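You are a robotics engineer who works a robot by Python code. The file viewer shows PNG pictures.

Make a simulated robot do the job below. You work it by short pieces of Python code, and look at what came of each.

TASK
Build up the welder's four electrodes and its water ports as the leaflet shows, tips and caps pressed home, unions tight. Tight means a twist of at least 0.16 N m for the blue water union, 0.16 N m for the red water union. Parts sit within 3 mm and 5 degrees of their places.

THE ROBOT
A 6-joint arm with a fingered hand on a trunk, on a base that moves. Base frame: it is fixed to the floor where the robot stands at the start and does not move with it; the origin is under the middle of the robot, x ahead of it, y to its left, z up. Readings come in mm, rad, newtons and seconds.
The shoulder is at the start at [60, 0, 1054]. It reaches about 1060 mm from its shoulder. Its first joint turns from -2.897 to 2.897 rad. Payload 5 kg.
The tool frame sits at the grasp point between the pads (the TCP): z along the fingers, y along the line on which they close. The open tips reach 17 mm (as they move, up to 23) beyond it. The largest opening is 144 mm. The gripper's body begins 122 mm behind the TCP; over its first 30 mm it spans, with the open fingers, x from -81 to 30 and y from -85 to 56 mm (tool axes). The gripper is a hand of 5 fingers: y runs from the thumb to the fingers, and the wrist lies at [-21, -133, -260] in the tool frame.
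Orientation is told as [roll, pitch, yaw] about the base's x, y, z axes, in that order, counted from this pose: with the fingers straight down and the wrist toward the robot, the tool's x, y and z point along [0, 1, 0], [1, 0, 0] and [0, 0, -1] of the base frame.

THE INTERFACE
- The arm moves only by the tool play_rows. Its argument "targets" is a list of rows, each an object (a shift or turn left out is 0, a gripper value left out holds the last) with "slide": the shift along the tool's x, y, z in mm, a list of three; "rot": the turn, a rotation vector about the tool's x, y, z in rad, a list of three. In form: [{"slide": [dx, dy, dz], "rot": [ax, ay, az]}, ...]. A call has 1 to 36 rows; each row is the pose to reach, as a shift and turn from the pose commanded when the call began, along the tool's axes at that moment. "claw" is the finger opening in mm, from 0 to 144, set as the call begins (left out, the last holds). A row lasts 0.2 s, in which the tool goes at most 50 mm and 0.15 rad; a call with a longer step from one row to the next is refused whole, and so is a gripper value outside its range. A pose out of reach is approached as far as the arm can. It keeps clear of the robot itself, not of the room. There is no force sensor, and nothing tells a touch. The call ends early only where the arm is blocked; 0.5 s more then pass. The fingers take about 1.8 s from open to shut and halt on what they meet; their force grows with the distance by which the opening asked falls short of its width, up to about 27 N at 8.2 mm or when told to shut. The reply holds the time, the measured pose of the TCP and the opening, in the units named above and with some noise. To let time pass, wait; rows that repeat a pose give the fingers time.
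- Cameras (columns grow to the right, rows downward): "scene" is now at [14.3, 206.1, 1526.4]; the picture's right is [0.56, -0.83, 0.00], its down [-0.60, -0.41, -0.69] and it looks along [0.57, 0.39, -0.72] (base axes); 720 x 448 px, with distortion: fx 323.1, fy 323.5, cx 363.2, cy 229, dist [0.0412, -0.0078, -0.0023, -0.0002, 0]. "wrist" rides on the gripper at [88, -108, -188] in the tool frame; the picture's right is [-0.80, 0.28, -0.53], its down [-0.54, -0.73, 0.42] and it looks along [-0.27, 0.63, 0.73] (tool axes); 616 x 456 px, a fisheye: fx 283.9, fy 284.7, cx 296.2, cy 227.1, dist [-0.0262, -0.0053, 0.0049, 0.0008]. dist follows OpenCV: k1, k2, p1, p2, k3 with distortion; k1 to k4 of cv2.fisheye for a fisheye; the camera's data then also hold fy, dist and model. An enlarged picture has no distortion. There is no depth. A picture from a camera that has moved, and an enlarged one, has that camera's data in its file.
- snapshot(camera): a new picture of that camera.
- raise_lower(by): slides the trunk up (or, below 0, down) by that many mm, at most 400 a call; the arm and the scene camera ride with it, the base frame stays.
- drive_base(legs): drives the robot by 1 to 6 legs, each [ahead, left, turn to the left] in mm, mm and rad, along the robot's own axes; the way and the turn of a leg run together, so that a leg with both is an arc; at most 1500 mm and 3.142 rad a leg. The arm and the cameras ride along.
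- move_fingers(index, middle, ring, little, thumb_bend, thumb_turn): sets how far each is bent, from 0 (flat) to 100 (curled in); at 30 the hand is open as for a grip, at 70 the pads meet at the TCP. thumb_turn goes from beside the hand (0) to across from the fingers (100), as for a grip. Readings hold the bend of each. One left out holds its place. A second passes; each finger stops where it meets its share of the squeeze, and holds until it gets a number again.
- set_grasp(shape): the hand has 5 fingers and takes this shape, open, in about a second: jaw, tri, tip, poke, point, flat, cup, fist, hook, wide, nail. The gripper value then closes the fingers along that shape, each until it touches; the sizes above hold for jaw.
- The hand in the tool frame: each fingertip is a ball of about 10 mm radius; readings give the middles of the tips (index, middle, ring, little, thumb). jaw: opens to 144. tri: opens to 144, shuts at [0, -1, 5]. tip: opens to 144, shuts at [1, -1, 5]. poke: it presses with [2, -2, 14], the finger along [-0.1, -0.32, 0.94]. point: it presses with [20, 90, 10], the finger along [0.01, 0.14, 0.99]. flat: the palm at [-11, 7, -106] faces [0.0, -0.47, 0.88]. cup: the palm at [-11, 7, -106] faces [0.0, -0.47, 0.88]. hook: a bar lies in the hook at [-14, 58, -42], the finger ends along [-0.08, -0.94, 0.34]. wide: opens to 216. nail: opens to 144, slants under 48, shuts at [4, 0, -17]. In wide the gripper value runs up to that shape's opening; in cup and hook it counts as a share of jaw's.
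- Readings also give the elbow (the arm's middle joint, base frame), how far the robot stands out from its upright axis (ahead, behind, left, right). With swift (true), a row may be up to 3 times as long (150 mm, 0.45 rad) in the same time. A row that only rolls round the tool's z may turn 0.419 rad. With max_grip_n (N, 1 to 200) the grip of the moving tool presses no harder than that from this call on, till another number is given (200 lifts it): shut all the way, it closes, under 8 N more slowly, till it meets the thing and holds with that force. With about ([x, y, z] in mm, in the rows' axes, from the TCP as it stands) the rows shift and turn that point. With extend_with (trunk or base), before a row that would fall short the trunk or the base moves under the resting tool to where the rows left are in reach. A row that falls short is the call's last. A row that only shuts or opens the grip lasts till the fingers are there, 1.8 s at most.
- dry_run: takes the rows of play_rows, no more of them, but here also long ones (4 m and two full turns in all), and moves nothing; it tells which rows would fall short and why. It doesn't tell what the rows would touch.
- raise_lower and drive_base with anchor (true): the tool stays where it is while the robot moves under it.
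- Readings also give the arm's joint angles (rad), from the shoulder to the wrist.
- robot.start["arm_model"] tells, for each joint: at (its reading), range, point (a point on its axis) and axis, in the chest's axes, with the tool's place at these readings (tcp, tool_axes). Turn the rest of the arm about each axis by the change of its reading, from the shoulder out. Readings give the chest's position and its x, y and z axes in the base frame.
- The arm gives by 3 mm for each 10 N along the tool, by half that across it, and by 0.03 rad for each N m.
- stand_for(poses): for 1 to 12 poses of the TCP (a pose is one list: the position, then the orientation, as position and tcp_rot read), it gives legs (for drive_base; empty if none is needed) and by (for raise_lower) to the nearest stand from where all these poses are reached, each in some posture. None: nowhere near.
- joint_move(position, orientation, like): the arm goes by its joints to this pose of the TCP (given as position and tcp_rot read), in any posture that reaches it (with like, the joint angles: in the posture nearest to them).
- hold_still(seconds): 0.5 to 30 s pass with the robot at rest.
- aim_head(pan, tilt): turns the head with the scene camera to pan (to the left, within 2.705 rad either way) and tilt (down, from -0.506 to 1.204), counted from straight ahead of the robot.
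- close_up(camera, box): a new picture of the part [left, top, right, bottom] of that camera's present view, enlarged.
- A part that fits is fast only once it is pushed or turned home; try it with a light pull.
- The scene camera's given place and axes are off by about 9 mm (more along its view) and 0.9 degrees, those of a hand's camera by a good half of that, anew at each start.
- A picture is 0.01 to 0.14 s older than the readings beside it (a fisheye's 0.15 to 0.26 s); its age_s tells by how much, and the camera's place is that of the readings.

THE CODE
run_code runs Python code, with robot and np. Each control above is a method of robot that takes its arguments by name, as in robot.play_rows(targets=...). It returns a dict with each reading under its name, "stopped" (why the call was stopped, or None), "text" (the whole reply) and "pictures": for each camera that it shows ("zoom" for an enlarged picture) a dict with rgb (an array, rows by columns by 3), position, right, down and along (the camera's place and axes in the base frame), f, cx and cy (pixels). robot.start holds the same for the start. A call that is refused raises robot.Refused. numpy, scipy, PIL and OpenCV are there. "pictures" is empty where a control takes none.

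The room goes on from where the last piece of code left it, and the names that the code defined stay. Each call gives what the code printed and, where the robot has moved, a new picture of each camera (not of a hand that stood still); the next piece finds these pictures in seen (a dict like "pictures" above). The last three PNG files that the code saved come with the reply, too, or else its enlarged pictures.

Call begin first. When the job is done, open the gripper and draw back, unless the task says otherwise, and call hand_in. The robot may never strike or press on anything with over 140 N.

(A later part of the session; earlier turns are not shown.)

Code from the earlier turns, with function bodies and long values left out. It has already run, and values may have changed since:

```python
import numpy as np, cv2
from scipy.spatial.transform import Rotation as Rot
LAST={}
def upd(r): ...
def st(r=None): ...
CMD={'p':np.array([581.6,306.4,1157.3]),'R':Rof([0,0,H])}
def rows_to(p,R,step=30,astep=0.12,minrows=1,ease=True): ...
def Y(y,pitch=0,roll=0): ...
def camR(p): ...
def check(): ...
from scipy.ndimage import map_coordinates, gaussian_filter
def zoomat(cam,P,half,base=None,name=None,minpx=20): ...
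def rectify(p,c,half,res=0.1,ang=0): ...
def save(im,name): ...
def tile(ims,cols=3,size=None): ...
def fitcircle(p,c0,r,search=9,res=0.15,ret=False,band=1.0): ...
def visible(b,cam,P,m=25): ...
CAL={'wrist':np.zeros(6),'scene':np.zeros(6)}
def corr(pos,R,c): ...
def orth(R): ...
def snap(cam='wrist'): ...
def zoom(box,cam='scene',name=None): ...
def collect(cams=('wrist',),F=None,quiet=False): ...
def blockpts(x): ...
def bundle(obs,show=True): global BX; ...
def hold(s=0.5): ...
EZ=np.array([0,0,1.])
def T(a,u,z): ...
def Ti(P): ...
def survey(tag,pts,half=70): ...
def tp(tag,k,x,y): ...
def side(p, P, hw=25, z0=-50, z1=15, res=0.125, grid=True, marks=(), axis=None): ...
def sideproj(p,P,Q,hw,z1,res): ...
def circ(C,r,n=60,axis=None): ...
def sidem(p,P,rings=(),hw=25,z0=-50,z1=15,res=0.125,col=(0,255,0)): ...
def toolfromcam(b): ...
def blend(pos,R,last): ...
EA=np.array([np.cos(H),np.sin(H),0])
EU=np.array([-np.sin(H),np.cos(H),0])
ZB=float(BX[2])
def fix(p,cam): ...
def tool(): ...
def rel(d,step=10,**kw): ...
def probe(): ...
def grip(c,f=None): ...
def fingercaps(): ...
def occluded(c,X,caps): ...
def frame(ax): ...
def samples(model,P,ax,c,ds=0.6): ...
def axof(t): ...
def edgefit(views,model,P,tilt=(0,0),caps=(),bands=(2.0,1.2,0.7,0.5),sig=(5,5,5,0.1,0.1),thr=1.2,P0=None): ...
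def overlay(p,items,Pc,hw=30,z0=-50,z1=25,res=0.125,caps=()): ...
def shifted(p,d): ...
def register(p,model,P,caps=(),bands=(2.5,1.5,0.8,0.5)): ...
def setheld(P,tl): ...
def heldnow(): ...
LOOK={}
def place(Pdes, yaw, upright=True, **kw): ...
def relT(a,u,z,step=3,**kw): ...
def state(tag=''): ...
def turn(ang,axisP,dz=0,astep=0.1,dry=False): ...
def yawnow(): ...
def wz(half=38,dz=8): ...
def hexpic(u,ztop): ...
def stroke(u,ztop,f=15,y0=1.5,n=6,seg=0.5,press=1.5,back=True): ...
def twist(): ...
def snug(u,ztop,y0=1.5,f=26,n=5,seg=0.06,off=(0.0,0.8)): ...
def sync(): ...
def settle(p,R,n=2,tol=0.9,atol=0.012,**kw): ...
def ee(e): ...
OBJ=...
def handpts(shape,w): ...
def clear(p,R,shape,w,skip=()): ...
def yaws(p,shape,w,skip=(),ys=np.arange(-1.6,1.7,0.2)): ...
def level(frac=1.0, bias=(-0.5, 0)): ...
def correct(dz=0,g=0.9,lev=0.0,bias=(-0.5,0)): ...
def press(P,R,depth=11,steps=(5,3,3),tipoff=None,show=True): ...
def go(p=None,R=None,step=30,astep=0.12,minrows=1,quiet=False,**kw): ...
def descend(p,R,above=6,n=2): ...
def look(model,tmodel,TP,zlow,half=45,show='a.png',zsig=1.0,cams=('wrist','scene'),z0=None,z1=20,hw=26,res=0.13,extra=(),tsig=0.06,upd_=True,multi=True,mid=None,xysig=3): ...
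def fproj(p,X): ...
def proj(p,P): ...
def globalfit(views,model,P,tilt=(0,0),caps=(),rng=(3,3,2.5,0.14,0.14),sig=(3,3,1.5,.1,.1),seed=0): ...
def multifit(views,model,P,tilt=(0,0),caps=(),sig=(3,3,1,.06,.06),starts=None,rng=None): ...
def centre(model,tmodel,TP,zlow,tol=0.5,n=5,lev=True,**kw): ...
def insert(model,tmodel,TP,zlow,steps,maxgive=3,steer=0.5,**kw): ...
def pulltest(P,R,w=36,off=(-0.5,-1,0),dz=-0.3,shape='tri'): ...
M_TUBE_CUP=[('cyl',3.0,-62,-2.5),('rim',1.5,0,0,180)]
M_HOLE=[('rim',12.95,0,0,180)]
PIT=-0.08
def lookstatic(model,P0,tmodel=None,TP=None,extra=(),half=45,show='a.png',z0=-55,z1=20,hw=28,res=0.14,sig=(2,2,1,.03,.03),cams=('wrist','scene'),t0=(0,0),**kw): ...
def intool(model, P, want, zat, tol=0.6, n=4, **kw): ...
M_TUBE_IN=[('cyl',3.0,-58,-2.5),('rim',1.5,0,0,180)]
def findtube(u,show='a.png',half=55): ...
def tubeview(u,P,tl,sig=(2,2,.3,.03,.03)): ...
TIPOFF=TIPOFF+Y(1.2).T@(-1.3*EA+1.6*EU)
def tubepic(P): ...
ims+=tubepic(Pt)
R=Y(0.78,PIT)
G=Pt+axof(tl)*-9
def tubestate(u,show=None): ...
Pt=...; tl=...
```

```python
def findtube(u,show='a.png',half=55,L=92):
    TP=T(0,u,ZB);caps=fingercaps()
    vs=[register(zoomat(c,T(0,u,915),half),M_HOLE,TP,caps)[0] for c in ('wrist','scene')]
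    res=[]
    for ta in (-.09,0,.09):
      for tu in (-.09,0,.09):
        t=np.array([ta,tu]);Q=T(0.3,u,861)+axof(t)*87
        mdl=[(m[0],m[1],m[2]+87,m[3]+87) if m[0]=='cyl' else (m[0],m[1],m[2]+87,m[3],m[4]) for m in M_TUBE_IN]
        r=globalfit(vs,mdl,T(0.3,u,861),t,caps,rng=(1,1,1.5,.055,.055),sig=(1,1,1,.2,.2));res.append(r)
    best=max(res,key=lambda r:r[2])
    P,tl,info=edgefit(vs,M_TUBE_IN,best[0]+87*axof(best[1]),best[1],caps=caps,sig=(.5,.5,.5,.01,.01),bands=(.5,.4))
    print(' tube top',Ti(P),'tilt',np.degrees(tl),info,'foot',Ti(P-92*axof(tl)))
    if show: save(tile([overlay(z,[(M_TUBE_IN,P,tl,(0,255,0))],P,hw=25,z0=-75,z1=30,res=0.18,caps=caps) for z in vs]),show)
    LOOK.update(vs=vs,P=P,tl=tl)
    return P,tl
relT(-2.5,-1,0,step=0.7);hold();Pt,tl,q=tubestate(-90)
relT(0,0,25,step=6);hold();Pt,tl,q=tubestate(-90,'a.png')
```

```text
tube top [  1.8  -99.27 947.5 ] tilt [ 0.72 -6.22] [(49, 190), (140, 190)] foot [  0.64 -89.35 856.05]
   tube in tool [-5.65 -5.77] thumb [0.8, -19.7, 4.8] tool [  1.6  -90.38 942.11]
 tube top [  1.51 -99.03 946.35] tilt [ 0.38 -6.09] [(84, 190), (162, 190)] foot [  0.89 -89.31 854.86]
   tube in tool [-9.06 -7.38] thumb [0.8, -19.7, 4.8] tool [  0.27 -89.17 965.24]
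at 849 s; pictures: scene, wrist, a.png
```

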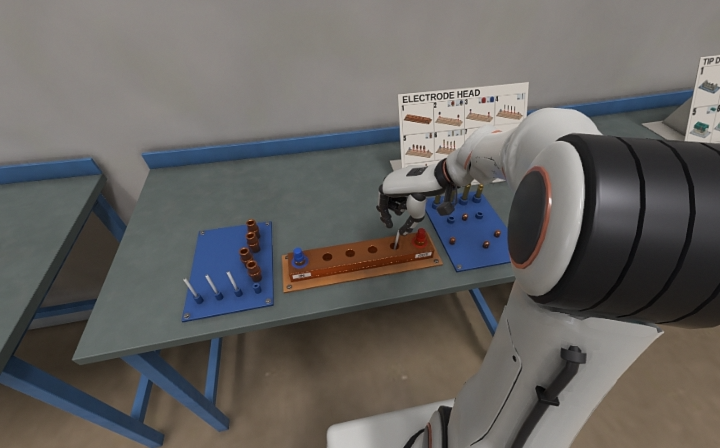

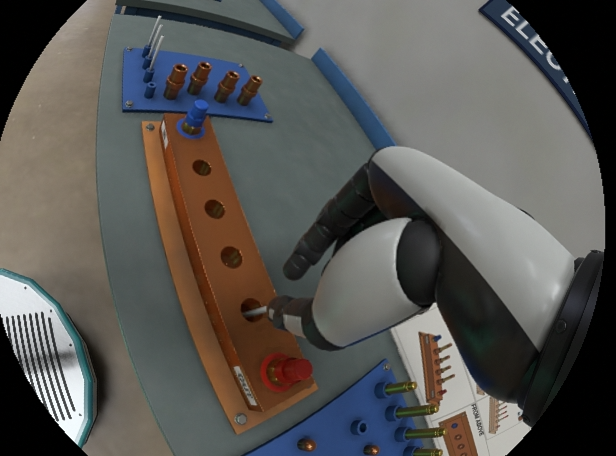

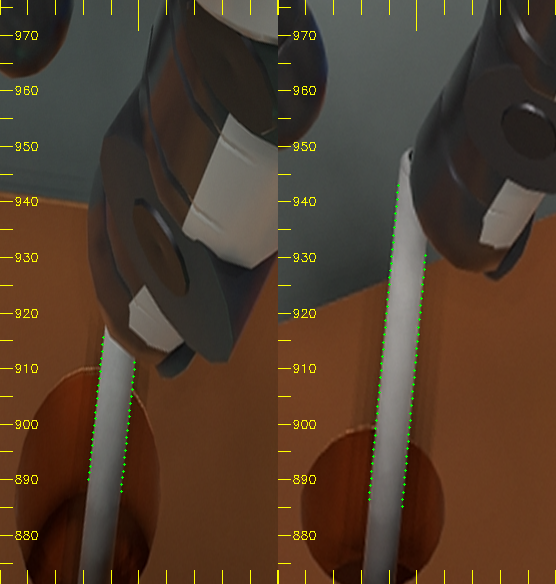

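```python
sync();R=Y(1.52,PIT);G=T(1.6,-99.2,947.5)+axof(tl)*-9
go(G+[0,0,28]-R@[0.4,-3.5,4],R,quiet=True);hold()
settle(G-R@[0.4,-3.5,4],R,n=2,step=6)
Pt,tl,q=tubestate(-90)
for i in range(12):
    d=-tl/np.linalg.norm(tl);tp_,tR=tool()
    side_=tR@np.array([np.clip(q[0]-0.4,-1,1)*0.6,0,0]);side_[2]=0
    s=1.5 if np.degrees(np.linalg.norm(tl))>3 else 1.0
    rel(s*(d[0]*EA+d[1]*EU)+side_,step=0.6,quiet=True);hold(1.0)
    Pt,tl,q=tubestate(-90,'a.png')
    if np.degrees(np.linalg.norm(tl))<1.0 or abs(q[0]-0.4)>4 or tl[1]>0.02: break
```

```text
settled 2 [  2.38 -93.83 942.08] err [-0.01 -1.3   0.74] [-0.33 -3.06  1.97] w 17.3
 tube top [  2.01 -99.32 947.59] tilt [ 0.99 -6.29] [(127, 190), (188, 190)] foot [  0.42 -89.29 856.15]
   tube in tool [ 0.29 -4.78] thumb [0.8, -19.7, 4.8] tool [  2.38 -93.83 942.08]
 tube top [  1.9  -99.29 947.52] tilt [ 0.92 -6.29] [(123, 190), (190, 190)] foot [  0.43 -89.25 856.08]
   tube in tool [ 0.26 -4.67] thumb [0.8, -19.7, 4.8] tool [  2.22 -93.82 941.24]
 tube top [  2.13 -98.36 947.66] tilt [ 1.07 -5.69] [(100, 190), (179, 190)] foot [  0.42 -89.27 856.13]
   tube in tool [ 0.33 -6.6 ] thumb [0.8, -19.7, 4.8] tool [  2.62 -91.14 942.02]
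 tube top [  1.74 -96.39 947.69] tilt [ 0.85 -4.43] [(81, 190), (178, 190)] foot [  0.37 -89.3  855.97]
   tube in tool [ 0.17 -7.25] thumb [0.8, -19.7, 4.8] tool [  2.13 -88.71 942.03]
 tube top [  2.08 -95.67 947.57] tilt [ 1.16 -3.94] [(81, 190), (184, 190)] foot [  0.22 -89.35 855.81]
   tube in tool [-0.77 -6.12] thumb [0.8, -19.7, 4.8] tool [  1.43 -89.16 941.99]
 tube top [  2.09 -94.47 947.75] tilt [ 1.07 -3.18] [(83, 190), (180, 190)] foot [  0.39 -89.36 855.91]
   tube in tool [ 0.1  -6.96] thumb [0.8, -19.7, 4.8] tool [  2.39 -87.34 943.  ]
 tube top [  2.84 -92.15 947.74] tilt [ 1.6  -1.67] [(88, 190), (190, 190)] foot [  0.28 -89.48 855.81]
   tube in tool [-1.14 -5.07] thumb [0.8, -19.7, 4.8] tool [  1.69 -87.05 942.08]
 tube top [  2.76 -92.19 947.9 ] tilt [ 1.54 -1.72] [(67, 190), (180, 190)] foot [  0.3  -89.43 855.97]
   tube in tool [-1.79 -6.17] thumb [0.8, -19.7, 4.8] tool [  1.03 -85.94 942.13]
 tube top [ -6.5  -89.55 948.12] tilt [-4.37 -0.03] [(143, 190), (188, 190)] foot [  0.49 -89.51 856.38]
   tube in tool [ 7.35 -6.1 ] thumb [0.8, -19.7, 4.8] tool [  1.83 -84.14 943.15]
at 876 s; pictures: scene, wrist, a.png
```

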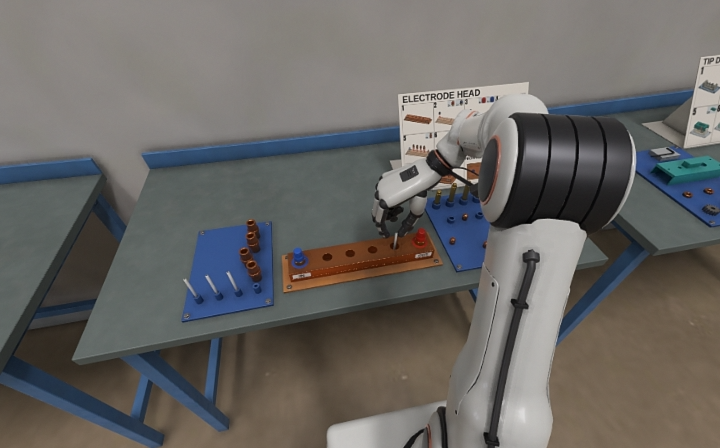

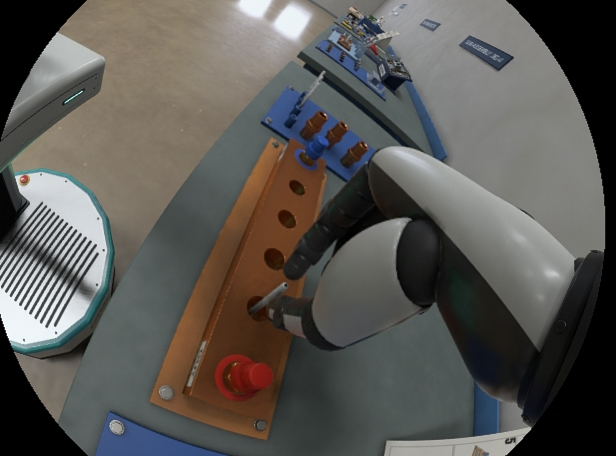

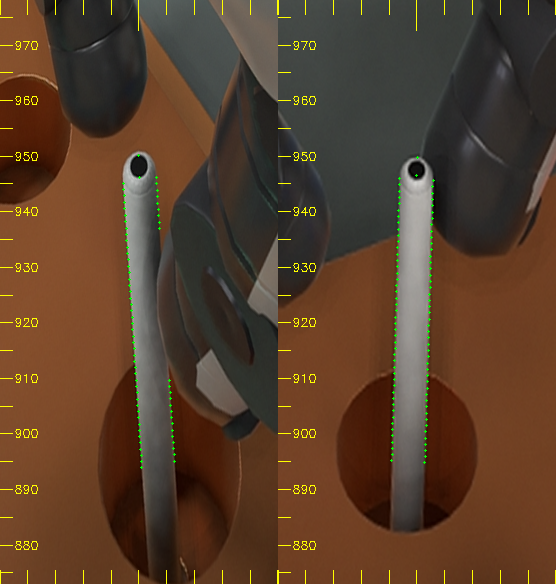

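```python
relT(1,-2,0,step=0.7);relT(0,0,45,step=8);hold(1.0);Pt,tl=findtube(-90,show=None);sync()
OBJ['tube4']=[0,-90,10,948]
def latfit(p,model,P,caps=()):
    Q,t,info=edgefit([p],model,P,caps=caps,sig=(3,3,.01,.05,.05),bands=(2,1.2,.7,.4))
    v=np.array(P)-p['position'];v[2]=0;v/=np.linalg.norm(v);e=np.cross(v,EZ)
    return round(np.degrees(np.arctan2(v@EU,v@EA)),0),round((Q-P)@e,2),round(np.degrees(axof(t)@e),2),info
go(T(60,120,1060),Y(1.2,PIT),quiet=True);hold()
for cam in ('scene','wrist'):
    for k in ('w2','w3','w4'):
        P=T(*OBJ[k][:2],950.7);print(cam,k,latfit(zoomat(cam,P-[0,0,30],45),[('cyl',3.0,-60,-2.5)],P))
go(T(60,-440,1060),Y(1.0,PIT),quiet=True);hold()
for cam in ('scene','wrist'):
    for k in ('s1','s2','s3','s4'):
        P=T(*OBJ[k][:2],OBJ[k][3]);print(cam,k,latfit(zoomat(cam,P-[0,0,30],45),[('cyl',8.0,880-P[2],-14)],P,fingercaps()))
    P=T(-0.15,-160,915.7);print(cam,'ru',latfit(zoomat(cam,P,45),[('cyl',13.0,-11,-1),('cyl',10,1,15.5)],P))
```

```text
tube top [ -6.48 -89.5  947.76] tilt [-4.37  0.01] [(190, 190), (190, 190)] foot [  0.52 -89.51 856.03]
scene w2 (np.float64(23.0), np.float64(1.06), np.float64(-0.11), [(190, 190)])
scene w3 (np.float64(27.0), np.float64(0.8), np.float64(-0.15), [(187, 190)])
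scene w4 (np.float64(31.0), np.float64(0.74), np.float64(-0.18), [(183, 190)])
wrist w2 (np.float64(86.0), np.float64(0.53), np.float64(-0.18), [(190, 190)])
wrist w3 (np.float64(86.0), np.float64(0.32), np.float64(-0.15), [(184, 190)])
wrist w4 (np.float64(87.0), np.float64(0.44), np.float64(-0.13), [(174, 190)])
scene s1 (np.float64(-28.0), np.float64(0.1), np.float64(0.32), [(90, 90)])
scene s2 (np.float64(-31.0), np.float64(-0.04), np.float64(0.23), [(139, 156)])
scene s3 (np.float64(-34.0), np.float64(0.18), np.float64(0.28), [(116, 156)])
scene s4 (np.float64(-36.0), np.float64(-0.15), np.float64(-0.21), [(70, 90)])
scene ru (np.float64(-26.0), np.float64(-0.39), np.float64(0.6), [(71, 80)])
wrist s1 (np.float64(43.0), np.float64(-0.25), np.float64(-0.27), [(82, 90)])
wrist s2 (np.float64(37.0), np.float64(0.06), np.float64(-0.11), [(153, 156)])
wrist s3 (np.float64(29.0), np.float64(-0.15), np.float64(-0.2), [(128, 156)])
wrist s4 (np.float64(20.0), np.float64(0.74), np.float64(-0.19), [(2, 90)])
wrist ru (np.float64(77.0), np.float64(0.12), np.float64(-0.1), [(40, 80)])
at 888 s; pictures: scene, wrist, 2627_zoom.png, 2630_zoom.png, 2633_zoom.png
```

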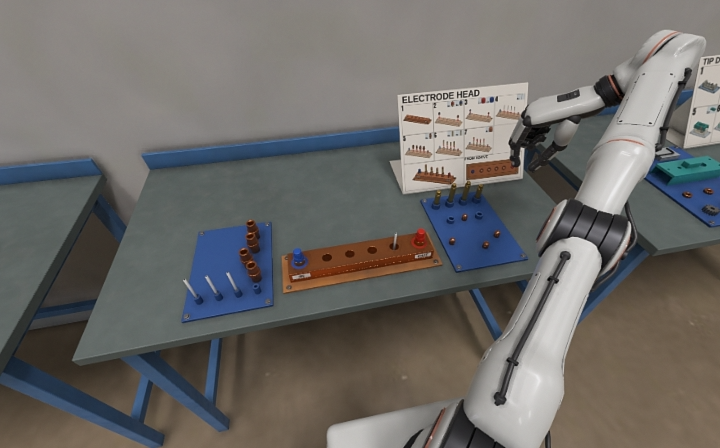

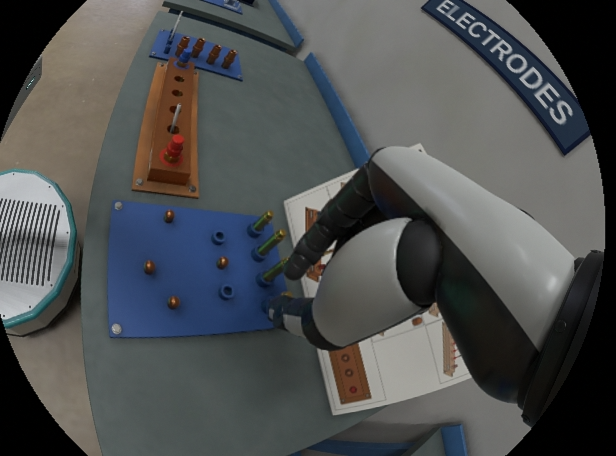

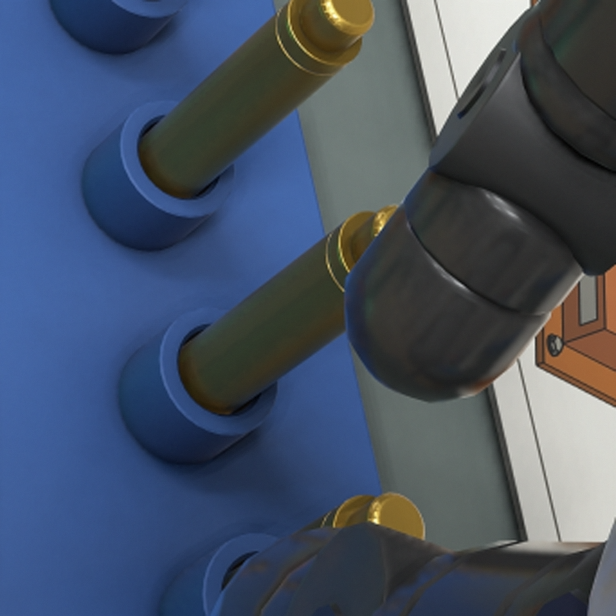

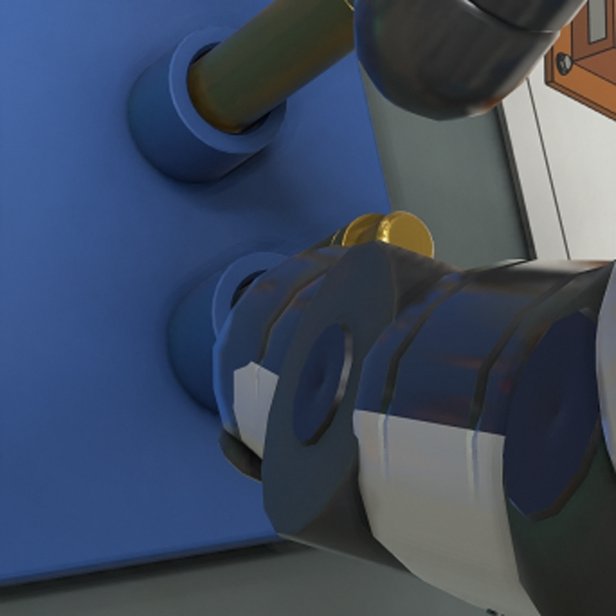

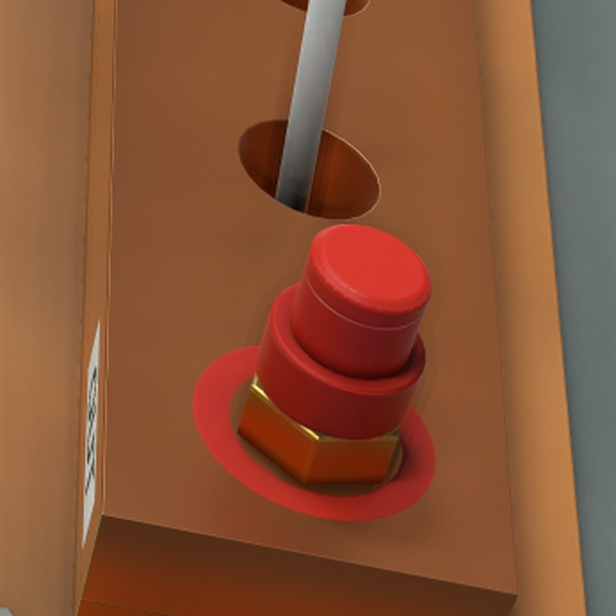

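```python
def recal(cam,app,piv):
    b=snap(cam);Q=Rot.from_rotvec(np.cross(app/np.linalg.norm(app),EZ)).as_matrix()
    pos=piv+Q@(b['position']-piv);R=Q@camR(b)
    CAL[cam]=np.r_[b['rawR'].T@(pos-b['rawpos']),Rot.from_matrix(b['rawR'].T@R).as_rotvec()];print(cam,CAL[cam][:3],CAL[cam][3:]*1000)
recal('scene',EZ+np.radians(-0.43)*EA+np.radians(-0.05)*EU,T(0,0,ZB))
tp_,tR=tool();v=tp_-snap('wrist')['position'];v[2]=0;v/=np.linalg.norm(v)
recal('wrist',EZ+np.radians(-0.16)*np.cross(v,EZ),tp_-[0,0,20])
def picktube(k,yaw=0.3,f=6,want=(1.2,-1.0)):
    a,u=OBJ[k][:2];R=Y(yaw,PIT)
    go(T(a,u,1040),R,quiet=True,claw=24);hold();sync()
    settle(T(a,u,972),R,n=0,step=20)
    Pw,tl=lookstatic(M_TUBE_CUP,T(a-1,u,950.7),sig=(1.5,1.5,0.1,.01,.01),show=None,z0=-85,z1=15,half=55,cams=('wrist',))
    descend(Pw+[0,0,-6]-R@[want[0],want[1],0],R,above=4,n=1)
    Pw,tl=intool(M_TUBE_CUP,Pw,np.array(want),-10,tol=0.5,n=5,sig=(1.5,1.5,0.1,.01,.01),z0=-85,z1=15,half=55)
    grip(0,f);setheld(Pw,(0,0));a=wz(35)
    if LAST['width']<1.2: save(a,'a.png');raise RuntimeError('missed')
    rel([0,0,10],step=4,quiet=True);rel([0,0,30],step=6,quiet=True);hold();state()
    z=zoomat('wrist',heldnow()[0]-[0,0,45],70)
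    save(tile([a,z['rgb']],2,400),'c.png');del OBJ[k]
picktube('w2')
```

```text
scene [ -7.23  -5.12 -15.61] [-11.13  -9.34  -5.03]
wrist [2.62 1.25 3.62] [ 1.25 -2.35  1.97]
 settled 0 [-43.98 311.82 973.32] err [-2.63  2.7  -1.32] [1.33 3.64 1.03] w 25.1
 
 part [-46.8  314.48 950.71] tilt [-0.42 -0.03] [(190, 204), np.float64(0.81)]
 settled 1 [-45.16 313.33 948.51] err [-0.39  0.23  0.28] [1.3  3.58 1.51] w 25.1
 cmd [-45.56 313.69 944.93] tool [-44.93 314.31 944.54] rot err [-2.19 -4.79 -2.73] w 25.1 [[-0.3, 20.8, 5.4], [-12.2, -4.6, -65.9], [0.5, -23.0, 4.4]]
 
 part [-47.31 315.33 950.69] tilt [-0.16 -0.09] [(168, 204), np.float64(0.79)]
   in tool [ 1.7  -2.26  3.67]
 
 part [-47.55 316.39 950.68] tilt [-0.3   0.01] [(169, 204), np.float64(0.8)]
   in tool [ 1.11 -1.22  3.16]
 grip 6.1 [70.0, 97.0, 99.0, 100.0, 68.0, 100.0] [[2.2, 9.8, 5.0], [-11.6, -6.2, -76.8], [0.1, -12.9, 3.5]] None
 cmd [-46.77 313.79 984.93] tool [-47.64 314.34 983.92] rot err [-2.01 -6.2  -2.14] w 6.1 [[2.2, 9.8, 5.0], [-12.6, -2.3, -83.1], [0.1, -12.9, 3.5]]
at 906 s; pictures: scene, wrist, c.png
```

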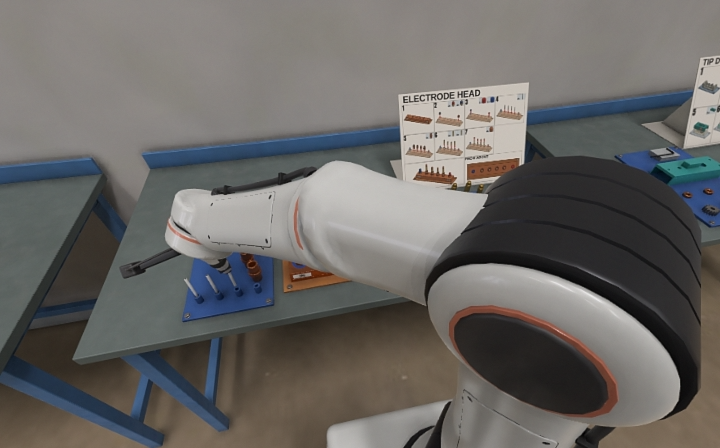

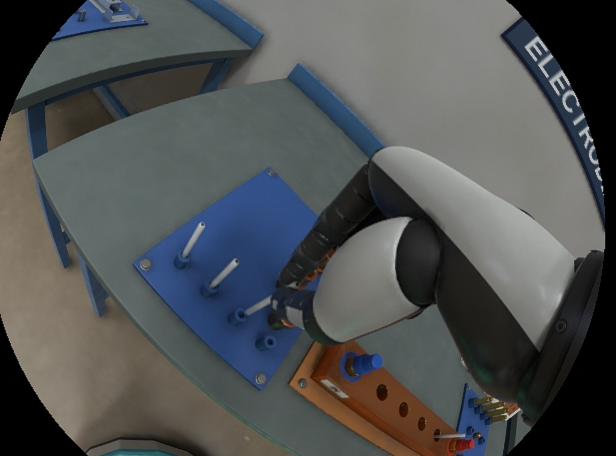

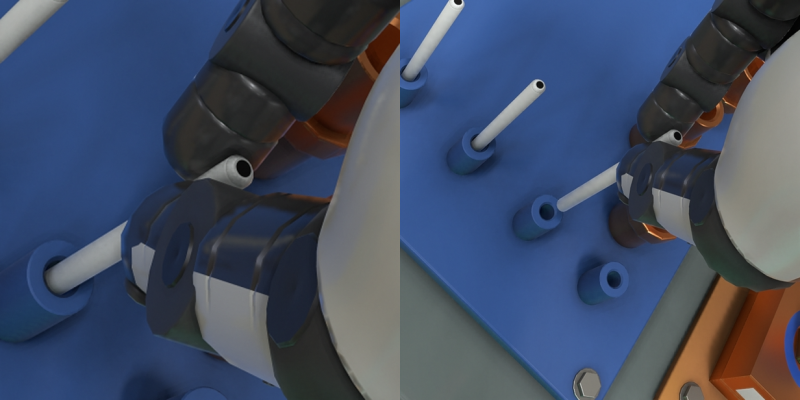

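```python
LT=92
M_TUBE=[('cyl',3.0,-88,-2.5),('rim',1.5,0,0,180)]
M_TUBE_MID=[('cyl',3.0,-70,-2.5),('rim',1.5,0,0,180)]
FOOT=0.3*EA
def tubelook(u,model,show=None,tsig=0.015,zsig=0.7):
    import io,contextlib
    with contextlib.redirect_stdout(io.StringIO()) as f:
        P0,t0=heldnow()
        look(model,M_HOLE,T(0,u,ZB),-LT,half=60,res=0.17,hw=22,tsig=tsig,zsig=zsig,show=show,xysig=1.5)
    LOOK['e']=LOOK['e']-FOOT;tp_,_=tool()
    info=f.getvalue().split('[(')[-1].split(']')[0]
    print(' foot',ee(LOOK['e'])[:2],'z',round(LOOK['B'][2],1),'tilt',np.degrees(LOOK['tl']),'shift',ee(LOOK['P']-P0),'w',LAST['width'],'give',round(tp_[2]-CMD['p'][2],1),info.replace('np.float64',''))
    return ee(LOOK['e'])[:2]
def tubeover(u,yaw):
    rel([0,0,1058-CMD['p'][2]],step=20,quiet=True)
    go(T(0,u,1058),Y(yaw,PIT),step=25,quiet=True);hold();sync()
    p,R=place(T(0,u,ZB+LT+8),yaw);settle(p,R,n=0,step=15)
    e=look(M_TUBE,M_HOLE,T(0,u,ZB),-LT,half=70,tsig=0.05,zsig=1.0,show=None)
    correct(-8,lev=1,bias=(0,0));tubelook(u,M_TUBE,tsig=0.02)
    correct(-(LOOK['B'][2]-869),lev=0.8,bias=(0,0))
    for i in range(7):
        d=tubelook(u,M_TUBE_MID,show='a.png')
        if np.hypot(*d)<0.45 and np.degrees(np.linalg.norm(LOOK['tl']))<0.7: return True
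        if i<6: correct(-(LOOK['B'][2]-868.5)*0.5,g=0.8,lev=0.7 if np.degrees(np.linalg.norm(LOOK['tl']))>0.5 else 0,bias=(0,0))
    return False
print(tubeover(90,1.55))
```

```text
settled 0 [  2.18  91.32 985.24] err [-0.93 -0.55 -2.04] [-0.16  1.1   0.66] w 4.5
 wrist reg [-1.47 -0.04] [(59, 66)] scene reg [-0.16 -0.21] [(51, 66)]
 part [  3.28  90.6  990.79] tilt [ 0.58 -2.29] [(154, 290), (214, 290), np.float64(0.7)]  low end - target [2.35 4.27 8.87] moved in hand [ 2.26  0.25 -1.25]
 foot [ 0.56 -0.77] z 889.3 tilt [0.   0.58] shift [-0.38  0.06  0.03] w 4.5 give -1.6 163, 290), (219, 290), (0.73)
 foot [0.2 0.3] z 869.7 tilt [-0.08  0.14] shift [ 1.05 -0.48 -0.3 ] w 4.5 give -0.6 92, 230), (154, 230), (0.76)
True
at 916 s; pictures: scene, wrist, a.png
```

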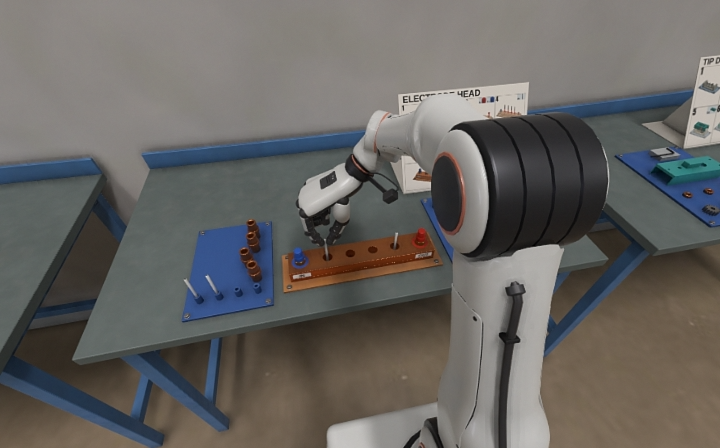

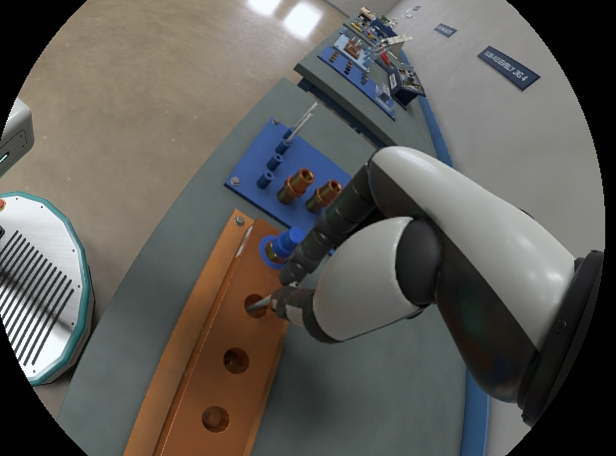

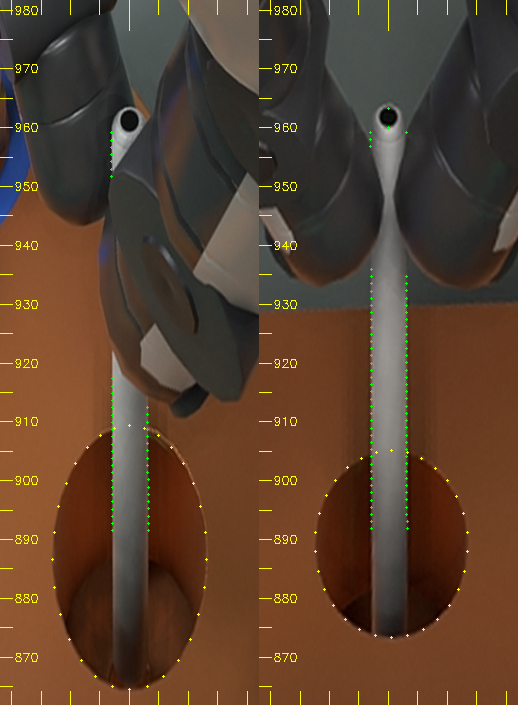

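```python
from scipy import ndimage as ndi
def topdot(prev=None):
    z=zoom([268,248,338,318],'wrist');g=z['rgb'].astype(float).mean(2)
    if prev is None: prev=proj(z,heldnow()[0])[0]
    ppm=z['f']/225;yy,xx=np.mgrid[:g.shape[0],:g.shape[1]]
    sc=gaussian_filter(g,2.2*ppm/1.6)-gaussian_filter(g,0.8*ppm/1.6);sc[np.hypot(xx-prev[0],yy-prev[1])>3*ppm]=-1e9
    y,x=np.unravel_index(sc.argmax(),sc.shape);return np.array([x,y],float),ppm
def tubedown(u,zend=857.0):
    d0,ppm=topdot();d1=d0;tp_,_=tool();g0=tp_[2]-CMD['p'][2]
    for i in range(30):
        zf=LOOK['B'][2];e=ee(LOOK['e'])[:2]
        if zf<zend+0.4: return True
        if zf>865.3:
            dz=-1.1 if np.hypot(*e)<0.6 else (0 if zf<868 else -0.7);c=-0.6*e
        else:
            dz=-min(1.0 if zf>863 else 1.8,zf-zend);c=-0.5*np.clip((Ti(LOOK['P'])[:2]-[0.3,u]),-1,1)
        relT(c[0],c[1],dz,step=0.8);hold()
        tubelook(u,M_TUBE_MID if zf>864 else M_TUBE_IN,show='a.png')
        d1,_=topdot(d1);s=np.linalg.norm(d1-d0)/ppm
        if s>0.25: print('    slip',(d1-d0)/ppm)
        if s>0.7: return False
    return False
print(tubedown(90))
```

```text
foot [-0.68 -0.2 ] z 869.6 tilt [-0.1   0.16] shift [-0.76  0.61  0.29] w 4.5 give 0.0 99, 230), (158, 230), (0.76)
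 foot [-0.88 -0.42] z 868.6 tilt [-0.05  0.15] shift [0.23 0.38 0.25] w 4.5 give -0.5 99, 230), (156, 230), (0.76)
 foot [-0.3  -0.27] z 867.5 tilt [-0.06  0.14] shift [-0.15  0.05 -0.28] w 4.5 give -0.6 100, 230), (157, 230), (0.76)
 foot [-0.28  0.48] z 866.7 tilt [-0.13  0.13] shift [-0.45 -0.66 -0.25] w 4.5 give -0.0 103, 230), (159, 230), (0.76)
 foot [ 0.48 -0.01] z 865.5 tilt [-0.05  0.15] shift [0.08 0.42 0.79] w 4.5 give -0.9 99, 230), (158, 230), (0.76)
 foot [ 0.18 -0.38] z 864.0 tilt [-0.09  0.1 ] shift [ 0.02  0.37 -0.07] w 4.5 give -1.3 100, 230), (158, 230), (0.76)
 foot [-0.03 -0.37] z 863.0 tilt [-0.07 -0.08] shift [ 0.18 -0.97  0.01] w 4.5 give -1.3 60, 190), (118, 190), (0.75)
 foot [ 0.15 -0.42] z 860.3 tilt [0.08 0.39] shift [ 0.96  0.34 -0.23] w 5.0 give -1.9 73, 190), (116, 190), (0.76)
    slip [0.59 0.2 ]
 foot [0.06 0.03] z 859.1 tilt [-0.08  0.73] shift [-0.58  0.57  0.64] w 5.3 give -2.0 63, 190), (111, 190), (0.78)
 foot [ 0.26 -0.33] z 857.4 tilt [-0.13  0.29] shift [-0.28 -0.33 -0.44] w 5.3 give -1.4 64, 190), (111, 190), (0.78)
 foot [ 0.15 -0.4 ] z 857.2 tilt [0.02 0.38] shift [ 0.07  0.05 -0.2 ] w 5.3 give -1.0 63, 190), (113, 190), (0.78)
True
at 929 s; pictures: scene, wrist, a.png
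```

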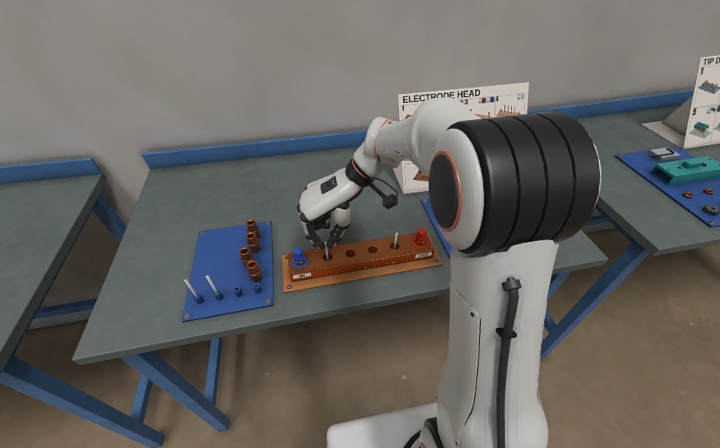

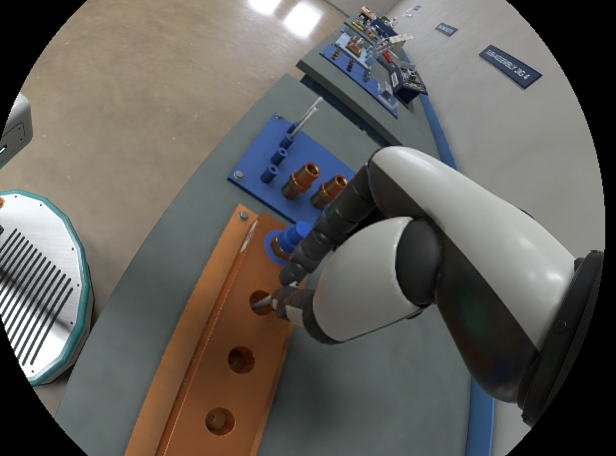

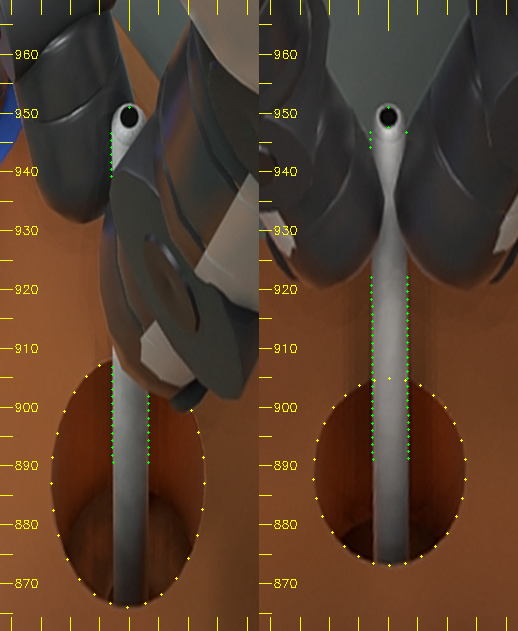

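```python
for i in range(3):
    if LOOK['B'][2]<856.6: break
    relT(0,0,-0.7);hold();tubelook(90,M_TUBE_IN)
grip(9,3);Pt,tl=findtube(90,show=None)
grip(20);hold(1.0);Pt,tl=findtube(90,show='a.png')
```

```text
foot [-0.55 -0.4 ] z 856.8 tilt [-0.13  0.18] shift [-0.78 -0.14  0.19] w 5.3 give -0.9 70, 190), (113, 190), (0.78)
 foot [-0.5  -0.35] z 856.8 tilt [-0.21  0.13] shift [-0.06 -0.03  0.06] w 5.3 give -0.3 70, 190), (112, 190), (0.78)
 foot [ 0.15 -0.38] z 855.7 tilt [0.09 0.53] shift [ 1.   -0.01  0.28] w 5.3 give -0.9 62, 190), (111, 190), (0.77)
 grip 7.1 [69.0, 100.0, 100.0, 100.0, 68.0, 100.0] [[2.3, 11.7, 5.3], [-12.6, -2.3, -83.1], [0.5, -13.9, 3.7]] None
 tube top [  0.89  90.15 947.64] tilt [0.31 0.32] [(70, 190), (137, 190)] foot [  0.39  89.63 855.65]
 grip 22.0 [64.0, 93.0, 95.0, 96.0, 64.0, 100.0] [[1.6, 20.9, 5.0], [-12.2, -5.2, -66.8], [0.0, -20.7, 3.9]] None
 tube top [  5.73  90.85 947.7 ] tilt [3.64 0.29] [(133, 190), (190, 190)] foot [ -0.11  90.39 855.89]
at 935 s; pictures: scene, wrist, a.png
```

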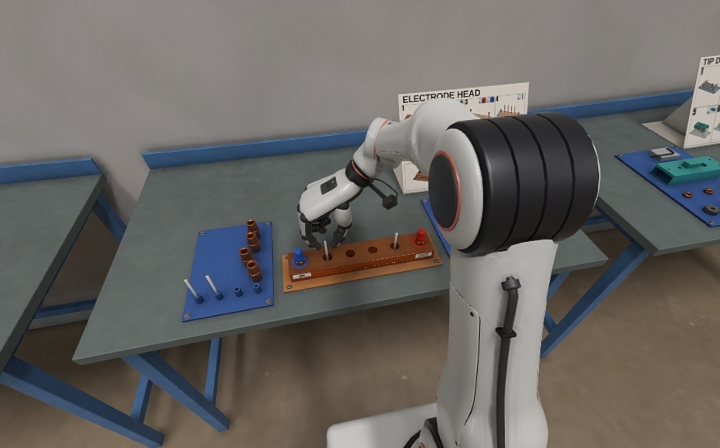

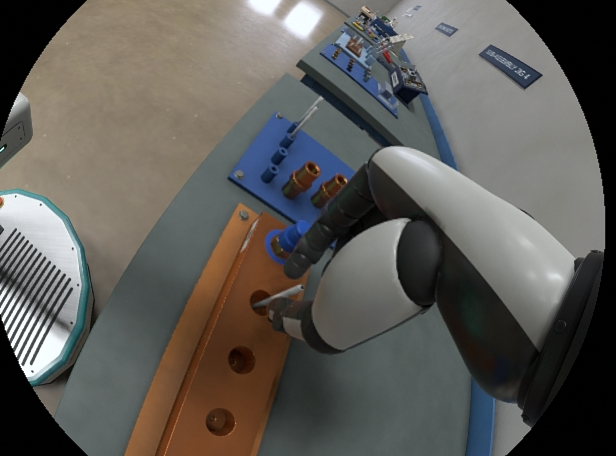

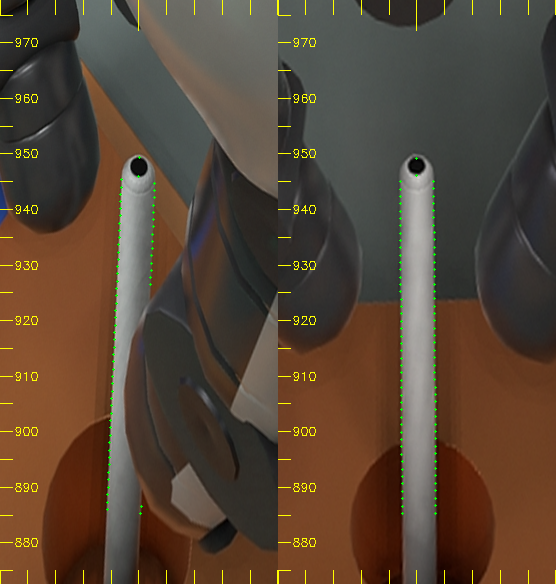

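```python
OBJ['tube1']=[0,90,10,948]
relT(0,0,40,step=8);rel([0,0,60],step=20,quiet=True);sync()
picktube('w3')
ok=tubeover(30,1.45);print(ok)
if ok: print(tubedown(30))
```

```text
settled 0 [-44.4  358.29 970.51] err [-1.66  1.09  1.49] [ 0.91  1.52 -0.71] w 24.9
 
 part [-47.38 360.88 950.69] tilt [-0.32  0.05] [(204, 204), np.float64(0.8)]
 settled 1 [-46.76 360.15 948.85] err [ 0.7   0.03 -0.08] [0.   2.33 0.31] w 24.9
 cmd [-45.93 360.01 944.73] tool [-45.19 358.9  944.24] rot err [-0.53 -4.64  0.88] w 24.9 [[-0.4, 20.8, 5.4], [-11.9, -4.6, -65.9], [0.3, -23.4, 4.1]]
 
 part [-46.87 360.44 950.68] tilt [-0.35 -0.01] [(184, 204), np.float64(0.79)]
   in tool [ 1.96 -1.39  3.45]
 
 part [-46.87 360.3  950.67] tilt [-0.19 -0.04] [(183, 204), np.float64(0.78)]
   in tool [ 1.88 -1.42  3.45]
 
 part [-47.35 360.55 950.64] tilt [-0.2  -0.07] [(183, 204), np.float64(0.8)]
   in tool [ 1.37 -0.64  3.57]
 grip 5.9 [69.0, 99.0, 100.0, 100.0, 68.0, 100.0] [[1.5, 10.6, 5.4], [-12.2, -4.6, -80.2], [-0.3, -11.3, 3.4]] None
 cmd [-47.   361.03 984.73] tool [-47.06 360.28 984.57] rot err [ 0.42 -4.29  0.53] w 6.5 [[1.5, 10.6, 5.4], [-12.6, -3.1, -82.5], [1.2, -12.9, 3.2]]
 settled 0 [  1.8   31.7  983.38] err [-0.07 -1.54  0.24] [4.36 2.14 0.66] w 3.7
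 wrist reg [-0.92  0.97] [(59, 66)] scene reg [-0.13  0.06] [(53, 66)]
 part [  2.21  30.22 988.75] tilt [-0.04 -1.16] [(174, 290), (210, 290), np.float64(0.68)]  low end - target [2.28 2.08 6.77] moved in hand [ 1.83 -1.31 -1.01]
 foot [-0.99  0.87] z 888.6 tilt [ 0.33 -0.55] shift [-1.15  0.89  0.69] w 4.8 give -0.8 177, 290), (219, 290), (0.73)
 foot [ 0.25 -0.86] z 868.4 tilt [-0.04 -0.02] shift [ 0.56 -0.07  0.09] w 4.8 give -1.5 112, 230), (164, 230), (0.73)
 foot [0.52 0.54] z 868.5 tilt [0.06 0.12] shift [ 0.2   0.9  -0.85] w 4.8 give -0.6 115, 230), (166, 230), (0.73)
 foot [1.07 0.17] z 868.6 tilt [-0.11  0.6 ] shift [0.28 0.38 0.02] w 4.8 give -0.6 123, 230), (168, 230), (0.72)
 foot [-0.12 -0.48] z 867.7 tilt [-0.13  0.12] shift [-0.69 -0.35  0.61] w 4.8 give -2.0 129, 230), (167, 230), (0.73)
 foot [-0.1   0.06] z 868.9 tilt [-0.11  0.14] shift [ 1.01 -0.42 -0.33] w 4.8 give -0.8 117, 230), (164, 230), (0.72)
True
 foot [ 0.18 -0.2 ] z 867.6 tilt [-0.16  0.12] shift [-0.69  0.65  0.28] w 4.8 give -1.3 125, 230), (164, 230), (0.74)
 foot [0.13 0.39] z 866.8 tilt [-0.11  0.09] shift [ 0.35 -0.65 -0.02] w 4.8 give -1.0 120, 230), (168, 230), (0.73)
 foot [0.72 1.06] z 866.3 tilt [-0.21  0.14] shift [ 0.37  1.23 -0.18] w 4.8 give -0.2 119, 230), (163, 230), (0.74)
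 foot [-0.3  -0.13] z 865.2 tilt [ 0.03 -0.02] shift [-0.64 -0.29  0.66] w 4.8 give -2.0 107, 230), (162, 230), (0.75)
 foot [-0.36  0.11] z 863.5 tilt [-0.03 -0.09] shift [-0.24 -1.42 -0.33] w 4.8 give -2.4 107, 230), (160, 230), (0.75)
    slip [-0.2 -0.2]
 foot [-0.56 -0.33] z 863.7 tilt [-0.08 -0.09] shift [-0.05  0.    0.05] w 4.8 give -1.2 67, 190), (120, 190), (0.75)
    slip [-0.2 -0.2]
 foot [ 0.19 -0.29] z 863.4 tilt [ 0.36 -0.02] shift [-0.23  0.78 -0.31] w 4.8 give -0.3 72, 190), (125, 190), (0.75)
 foot [ 0.17 -0.31] z 861.8 tilt [0.45 0.23] shift [ 0.95 -0.15 -0.11] w 4.7 give -0.7 82, 190), (123, 190), (0.7)
    slip [ 0.2 -0.2]
 foot [-0.13 -0.4 ] z 860.3 tilt [-0.2   0.05] shift [-0.38 -0.03  0.91] w 4.7 give -1.3 82, 190), (124, 190), (0.73)
 foot [-0.53 -0.43] z 859.5 tilt [-0.07 -0.18] shift [ 0.33  0.54 -0.77] w 4.7 give 0.5 83, 190), (124, 190), (0.74)
 foot [-0.18 -0.49] z 855.7 tilt [-0.05  0.32] shift [-0.6  -0.13 -0.01] w 4.7 give -1.6 89, 190), (123, 190), (0.74)
True
at 982 s; pictures: scene, wrist, c.png, a.png
```

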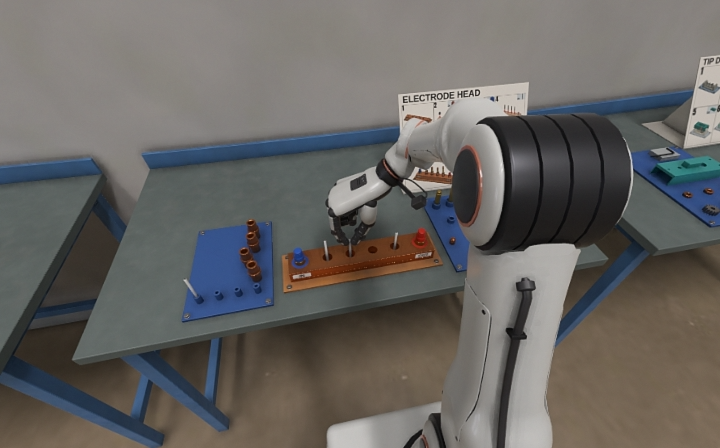

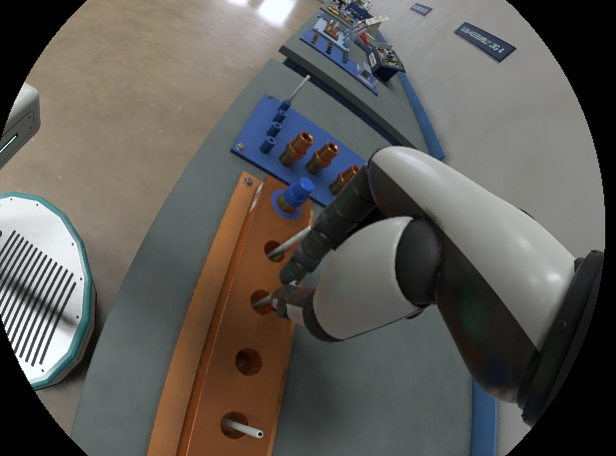

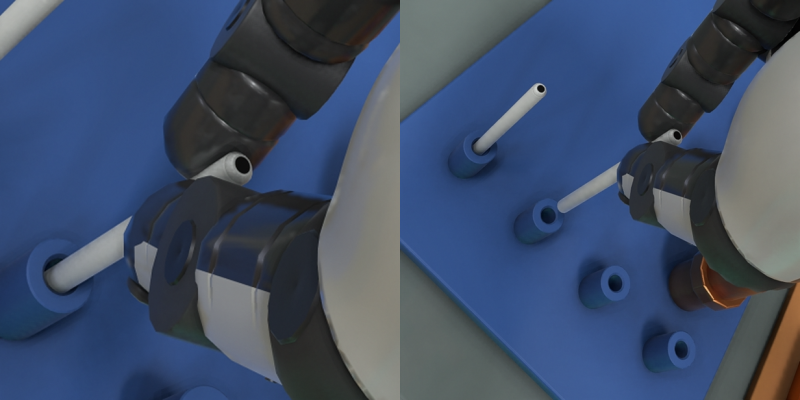

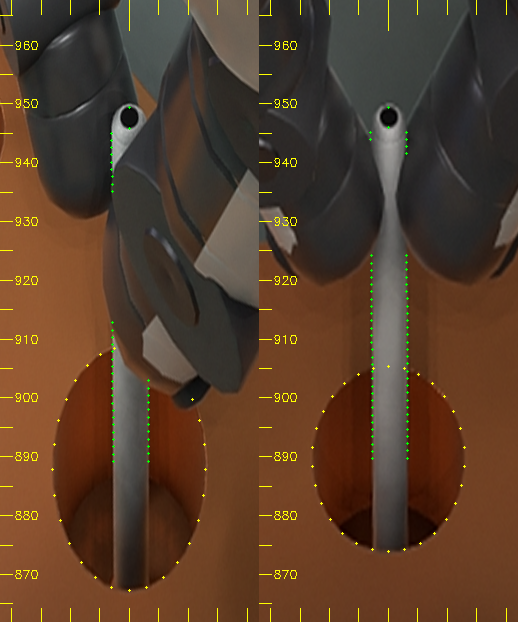

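```python
def tuberelease(u):
    grip(9,3);findtube(u,show=None);grip(13);findtube(u,show=None);grip(19);hold(1.0);P,tl=findtube(u,show=None)
    relT(0,0,40,step=8);rel([0,0,60],step=20,quiet=True);hold();sync();return P,tl
tuberelease(30);OBJ['tube2']=[0,30,10,948]
picktube('w4')
ok=tubeover(-30,1.4);print(ok)
if ok: print(tubedown(-30,856.5))
```

```text
grip 6.4 [68.0, 100.0, 100.0, 100.0, 68.0, 100.0] [[2.2, 11.7, 6.0], [-12.6, -3.1, -82.5], [0.3, -14.6, 3.9]] None
 tube top [  0.19  29.41 947.63] tilt [ 0.06 -0.08] [(101, 190), (137, 190)] foot [  0.09  29.54 855.63]
 grip 14.2 [66.0, 93.0, 95.0, 96.0, 66.0, 100.0] [[0.9, 15.3, 5.6], [-11.7, -4.6, -68.4], [0.3, -17.8, 4.0]] None
 tube top [  0.39  29.57 947.72] tilt [ 0.14 -0.05] [(135, 190), (190, 190)] foot [  0.17  29.64 855.72]
 grip 18.9 [64.0, 93.0, 95.0, 96.0, 65.0, 100.0] [[1.6, 19.1, 6.8], [-12.4, -5.0, -66.1], [-0.3, -21.4, 4.2]] None
 tube top [  0.37  29.55 947.75] tilt [ 0.14 -0.07] [(153, 190), (190, 190)] foot [  0.15  29.66 855.75]
 settled 0 [-46.34 405.45 972.48] err [ 0.72 -0.82 -0.48] [4.75 1.23 4.67] w 24.0
 
 part [-47.39 405.52 950.72] tilt [-0.37  0.01] [(172, 204), np.float64(0.81)]
 settled 1 [-46.25 404.43 947.89] err [0.12 0.26 0.91] [-1.88  0.5  -4.42] w 24.0
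 cmd [-46.05 404.71 945.25] tool [-46.05 404.   945.16] rot err [-0.1  -1.44  1.58] w 24.0 [[0.1, 20.0, 6.2], [-12.4, -5.0, -66.1], [0.3, -23.9, 4.4]]
 
 part [-48.25 405.44 950.7 ] tilt [-0.3 -0. ] [(183, 204), np.float64(0.79)]
   in tool [ 2.01 -1.98  4.32]
 
 part [-46.88 405.78 950.7 ] tilt [-0.26  0.03] [(184, 204), np.float64(0.79)]
   in tool [ 0.95 -0.47  4.8 ]
 grip 0.1 [68.0, 100.0, 100.0, 100.0, 69.0, 100.0] [[1.7, 8.3, 6.0], [-12.0, -4.9, -82.0], [0.4, -13.0, 3.9]] None
Traceback (most recent call last):
  File "code83", line 6, in <module>
    picktube('w4')
    ~~~~~~~~^^^^^^
  File "code78", line 17, in picktube
    if LAST['width']<1.2: save(a,'a.png');raise RuntimeError('missed')
                                          ^^^^^^^^^^^^^^^^^^^^^^^^^^^^
RuntimeError: missed
at 1003 s; pictures: scene, wrist, a.png
```

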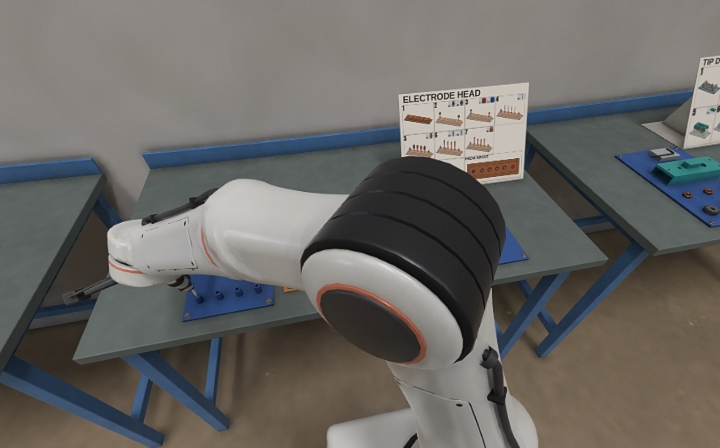

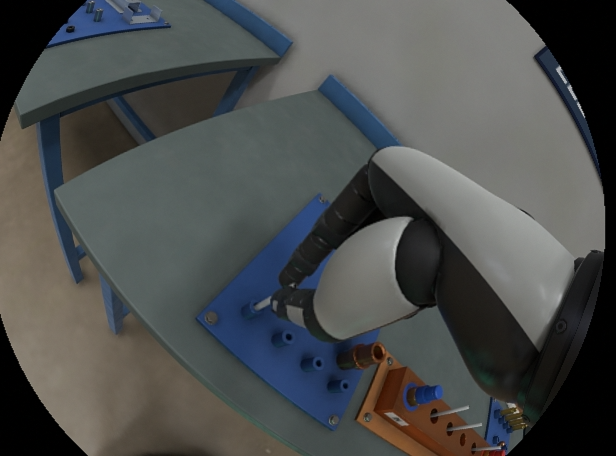

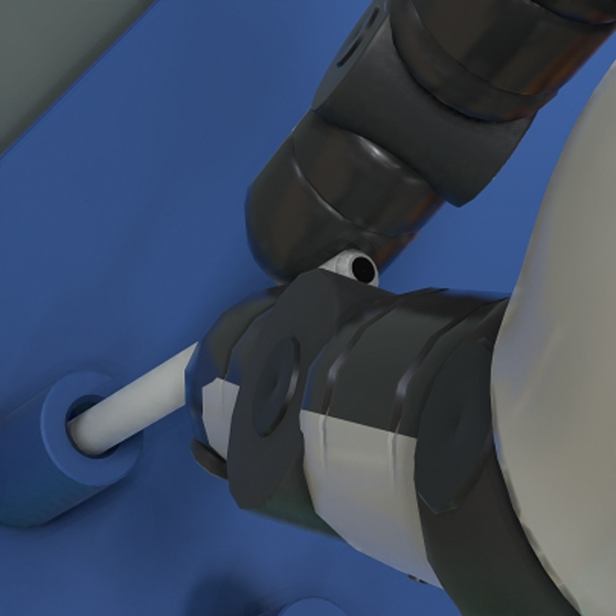

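```python
d0,ppm=topdot();hold(2.0);d1,_=topdot(d0);print((d1-d0)/ppm,LAST['width'],LAST['fingertips'])
P,tl=lookstatic(M_TUBE_CUP,heldnow()[0],sig=(1.5,1.5,0.1,.02,.02),show=None,z0=-85,z1=15,half=55,cams=('wrist',))
tp_,tR=tool();print(tR.T@(P+axof(tl)*-10-tp_))
rel([0,0,8],step=2,quiet=True);hold();d1,_=topdot(d0);print((d1-d0)/ppm,LAST['width'],LAST['fingertips'])
save(wz(35),'a.png')
```

```text
[0.  0.1] 0.1 [[1.7, 8.3, 6.0], [-12.1, -2.8, -82.8], [-34.8, -8.0, -92.9], [-52.8, -8.3, -101.1], [0.4, -13.0, 3.9]]
 
 part [-48.17 404.96 950.68] tilt [ 0.04 -0.61] [(94, 204), np.float64(0.7)]
[ 0.66 -1.98  4.8 ]
[0.  0.2] 0.1 [[1.7, 8.3, 6.0], [-12.1, -2.8, -82.8], [-34.8, -8.0, -92.9], [-52.8, -8.3, -101.1], [0.4, -13.0, 3.9]]
at 1007 s; pictures: scene, wrist, a.png
```

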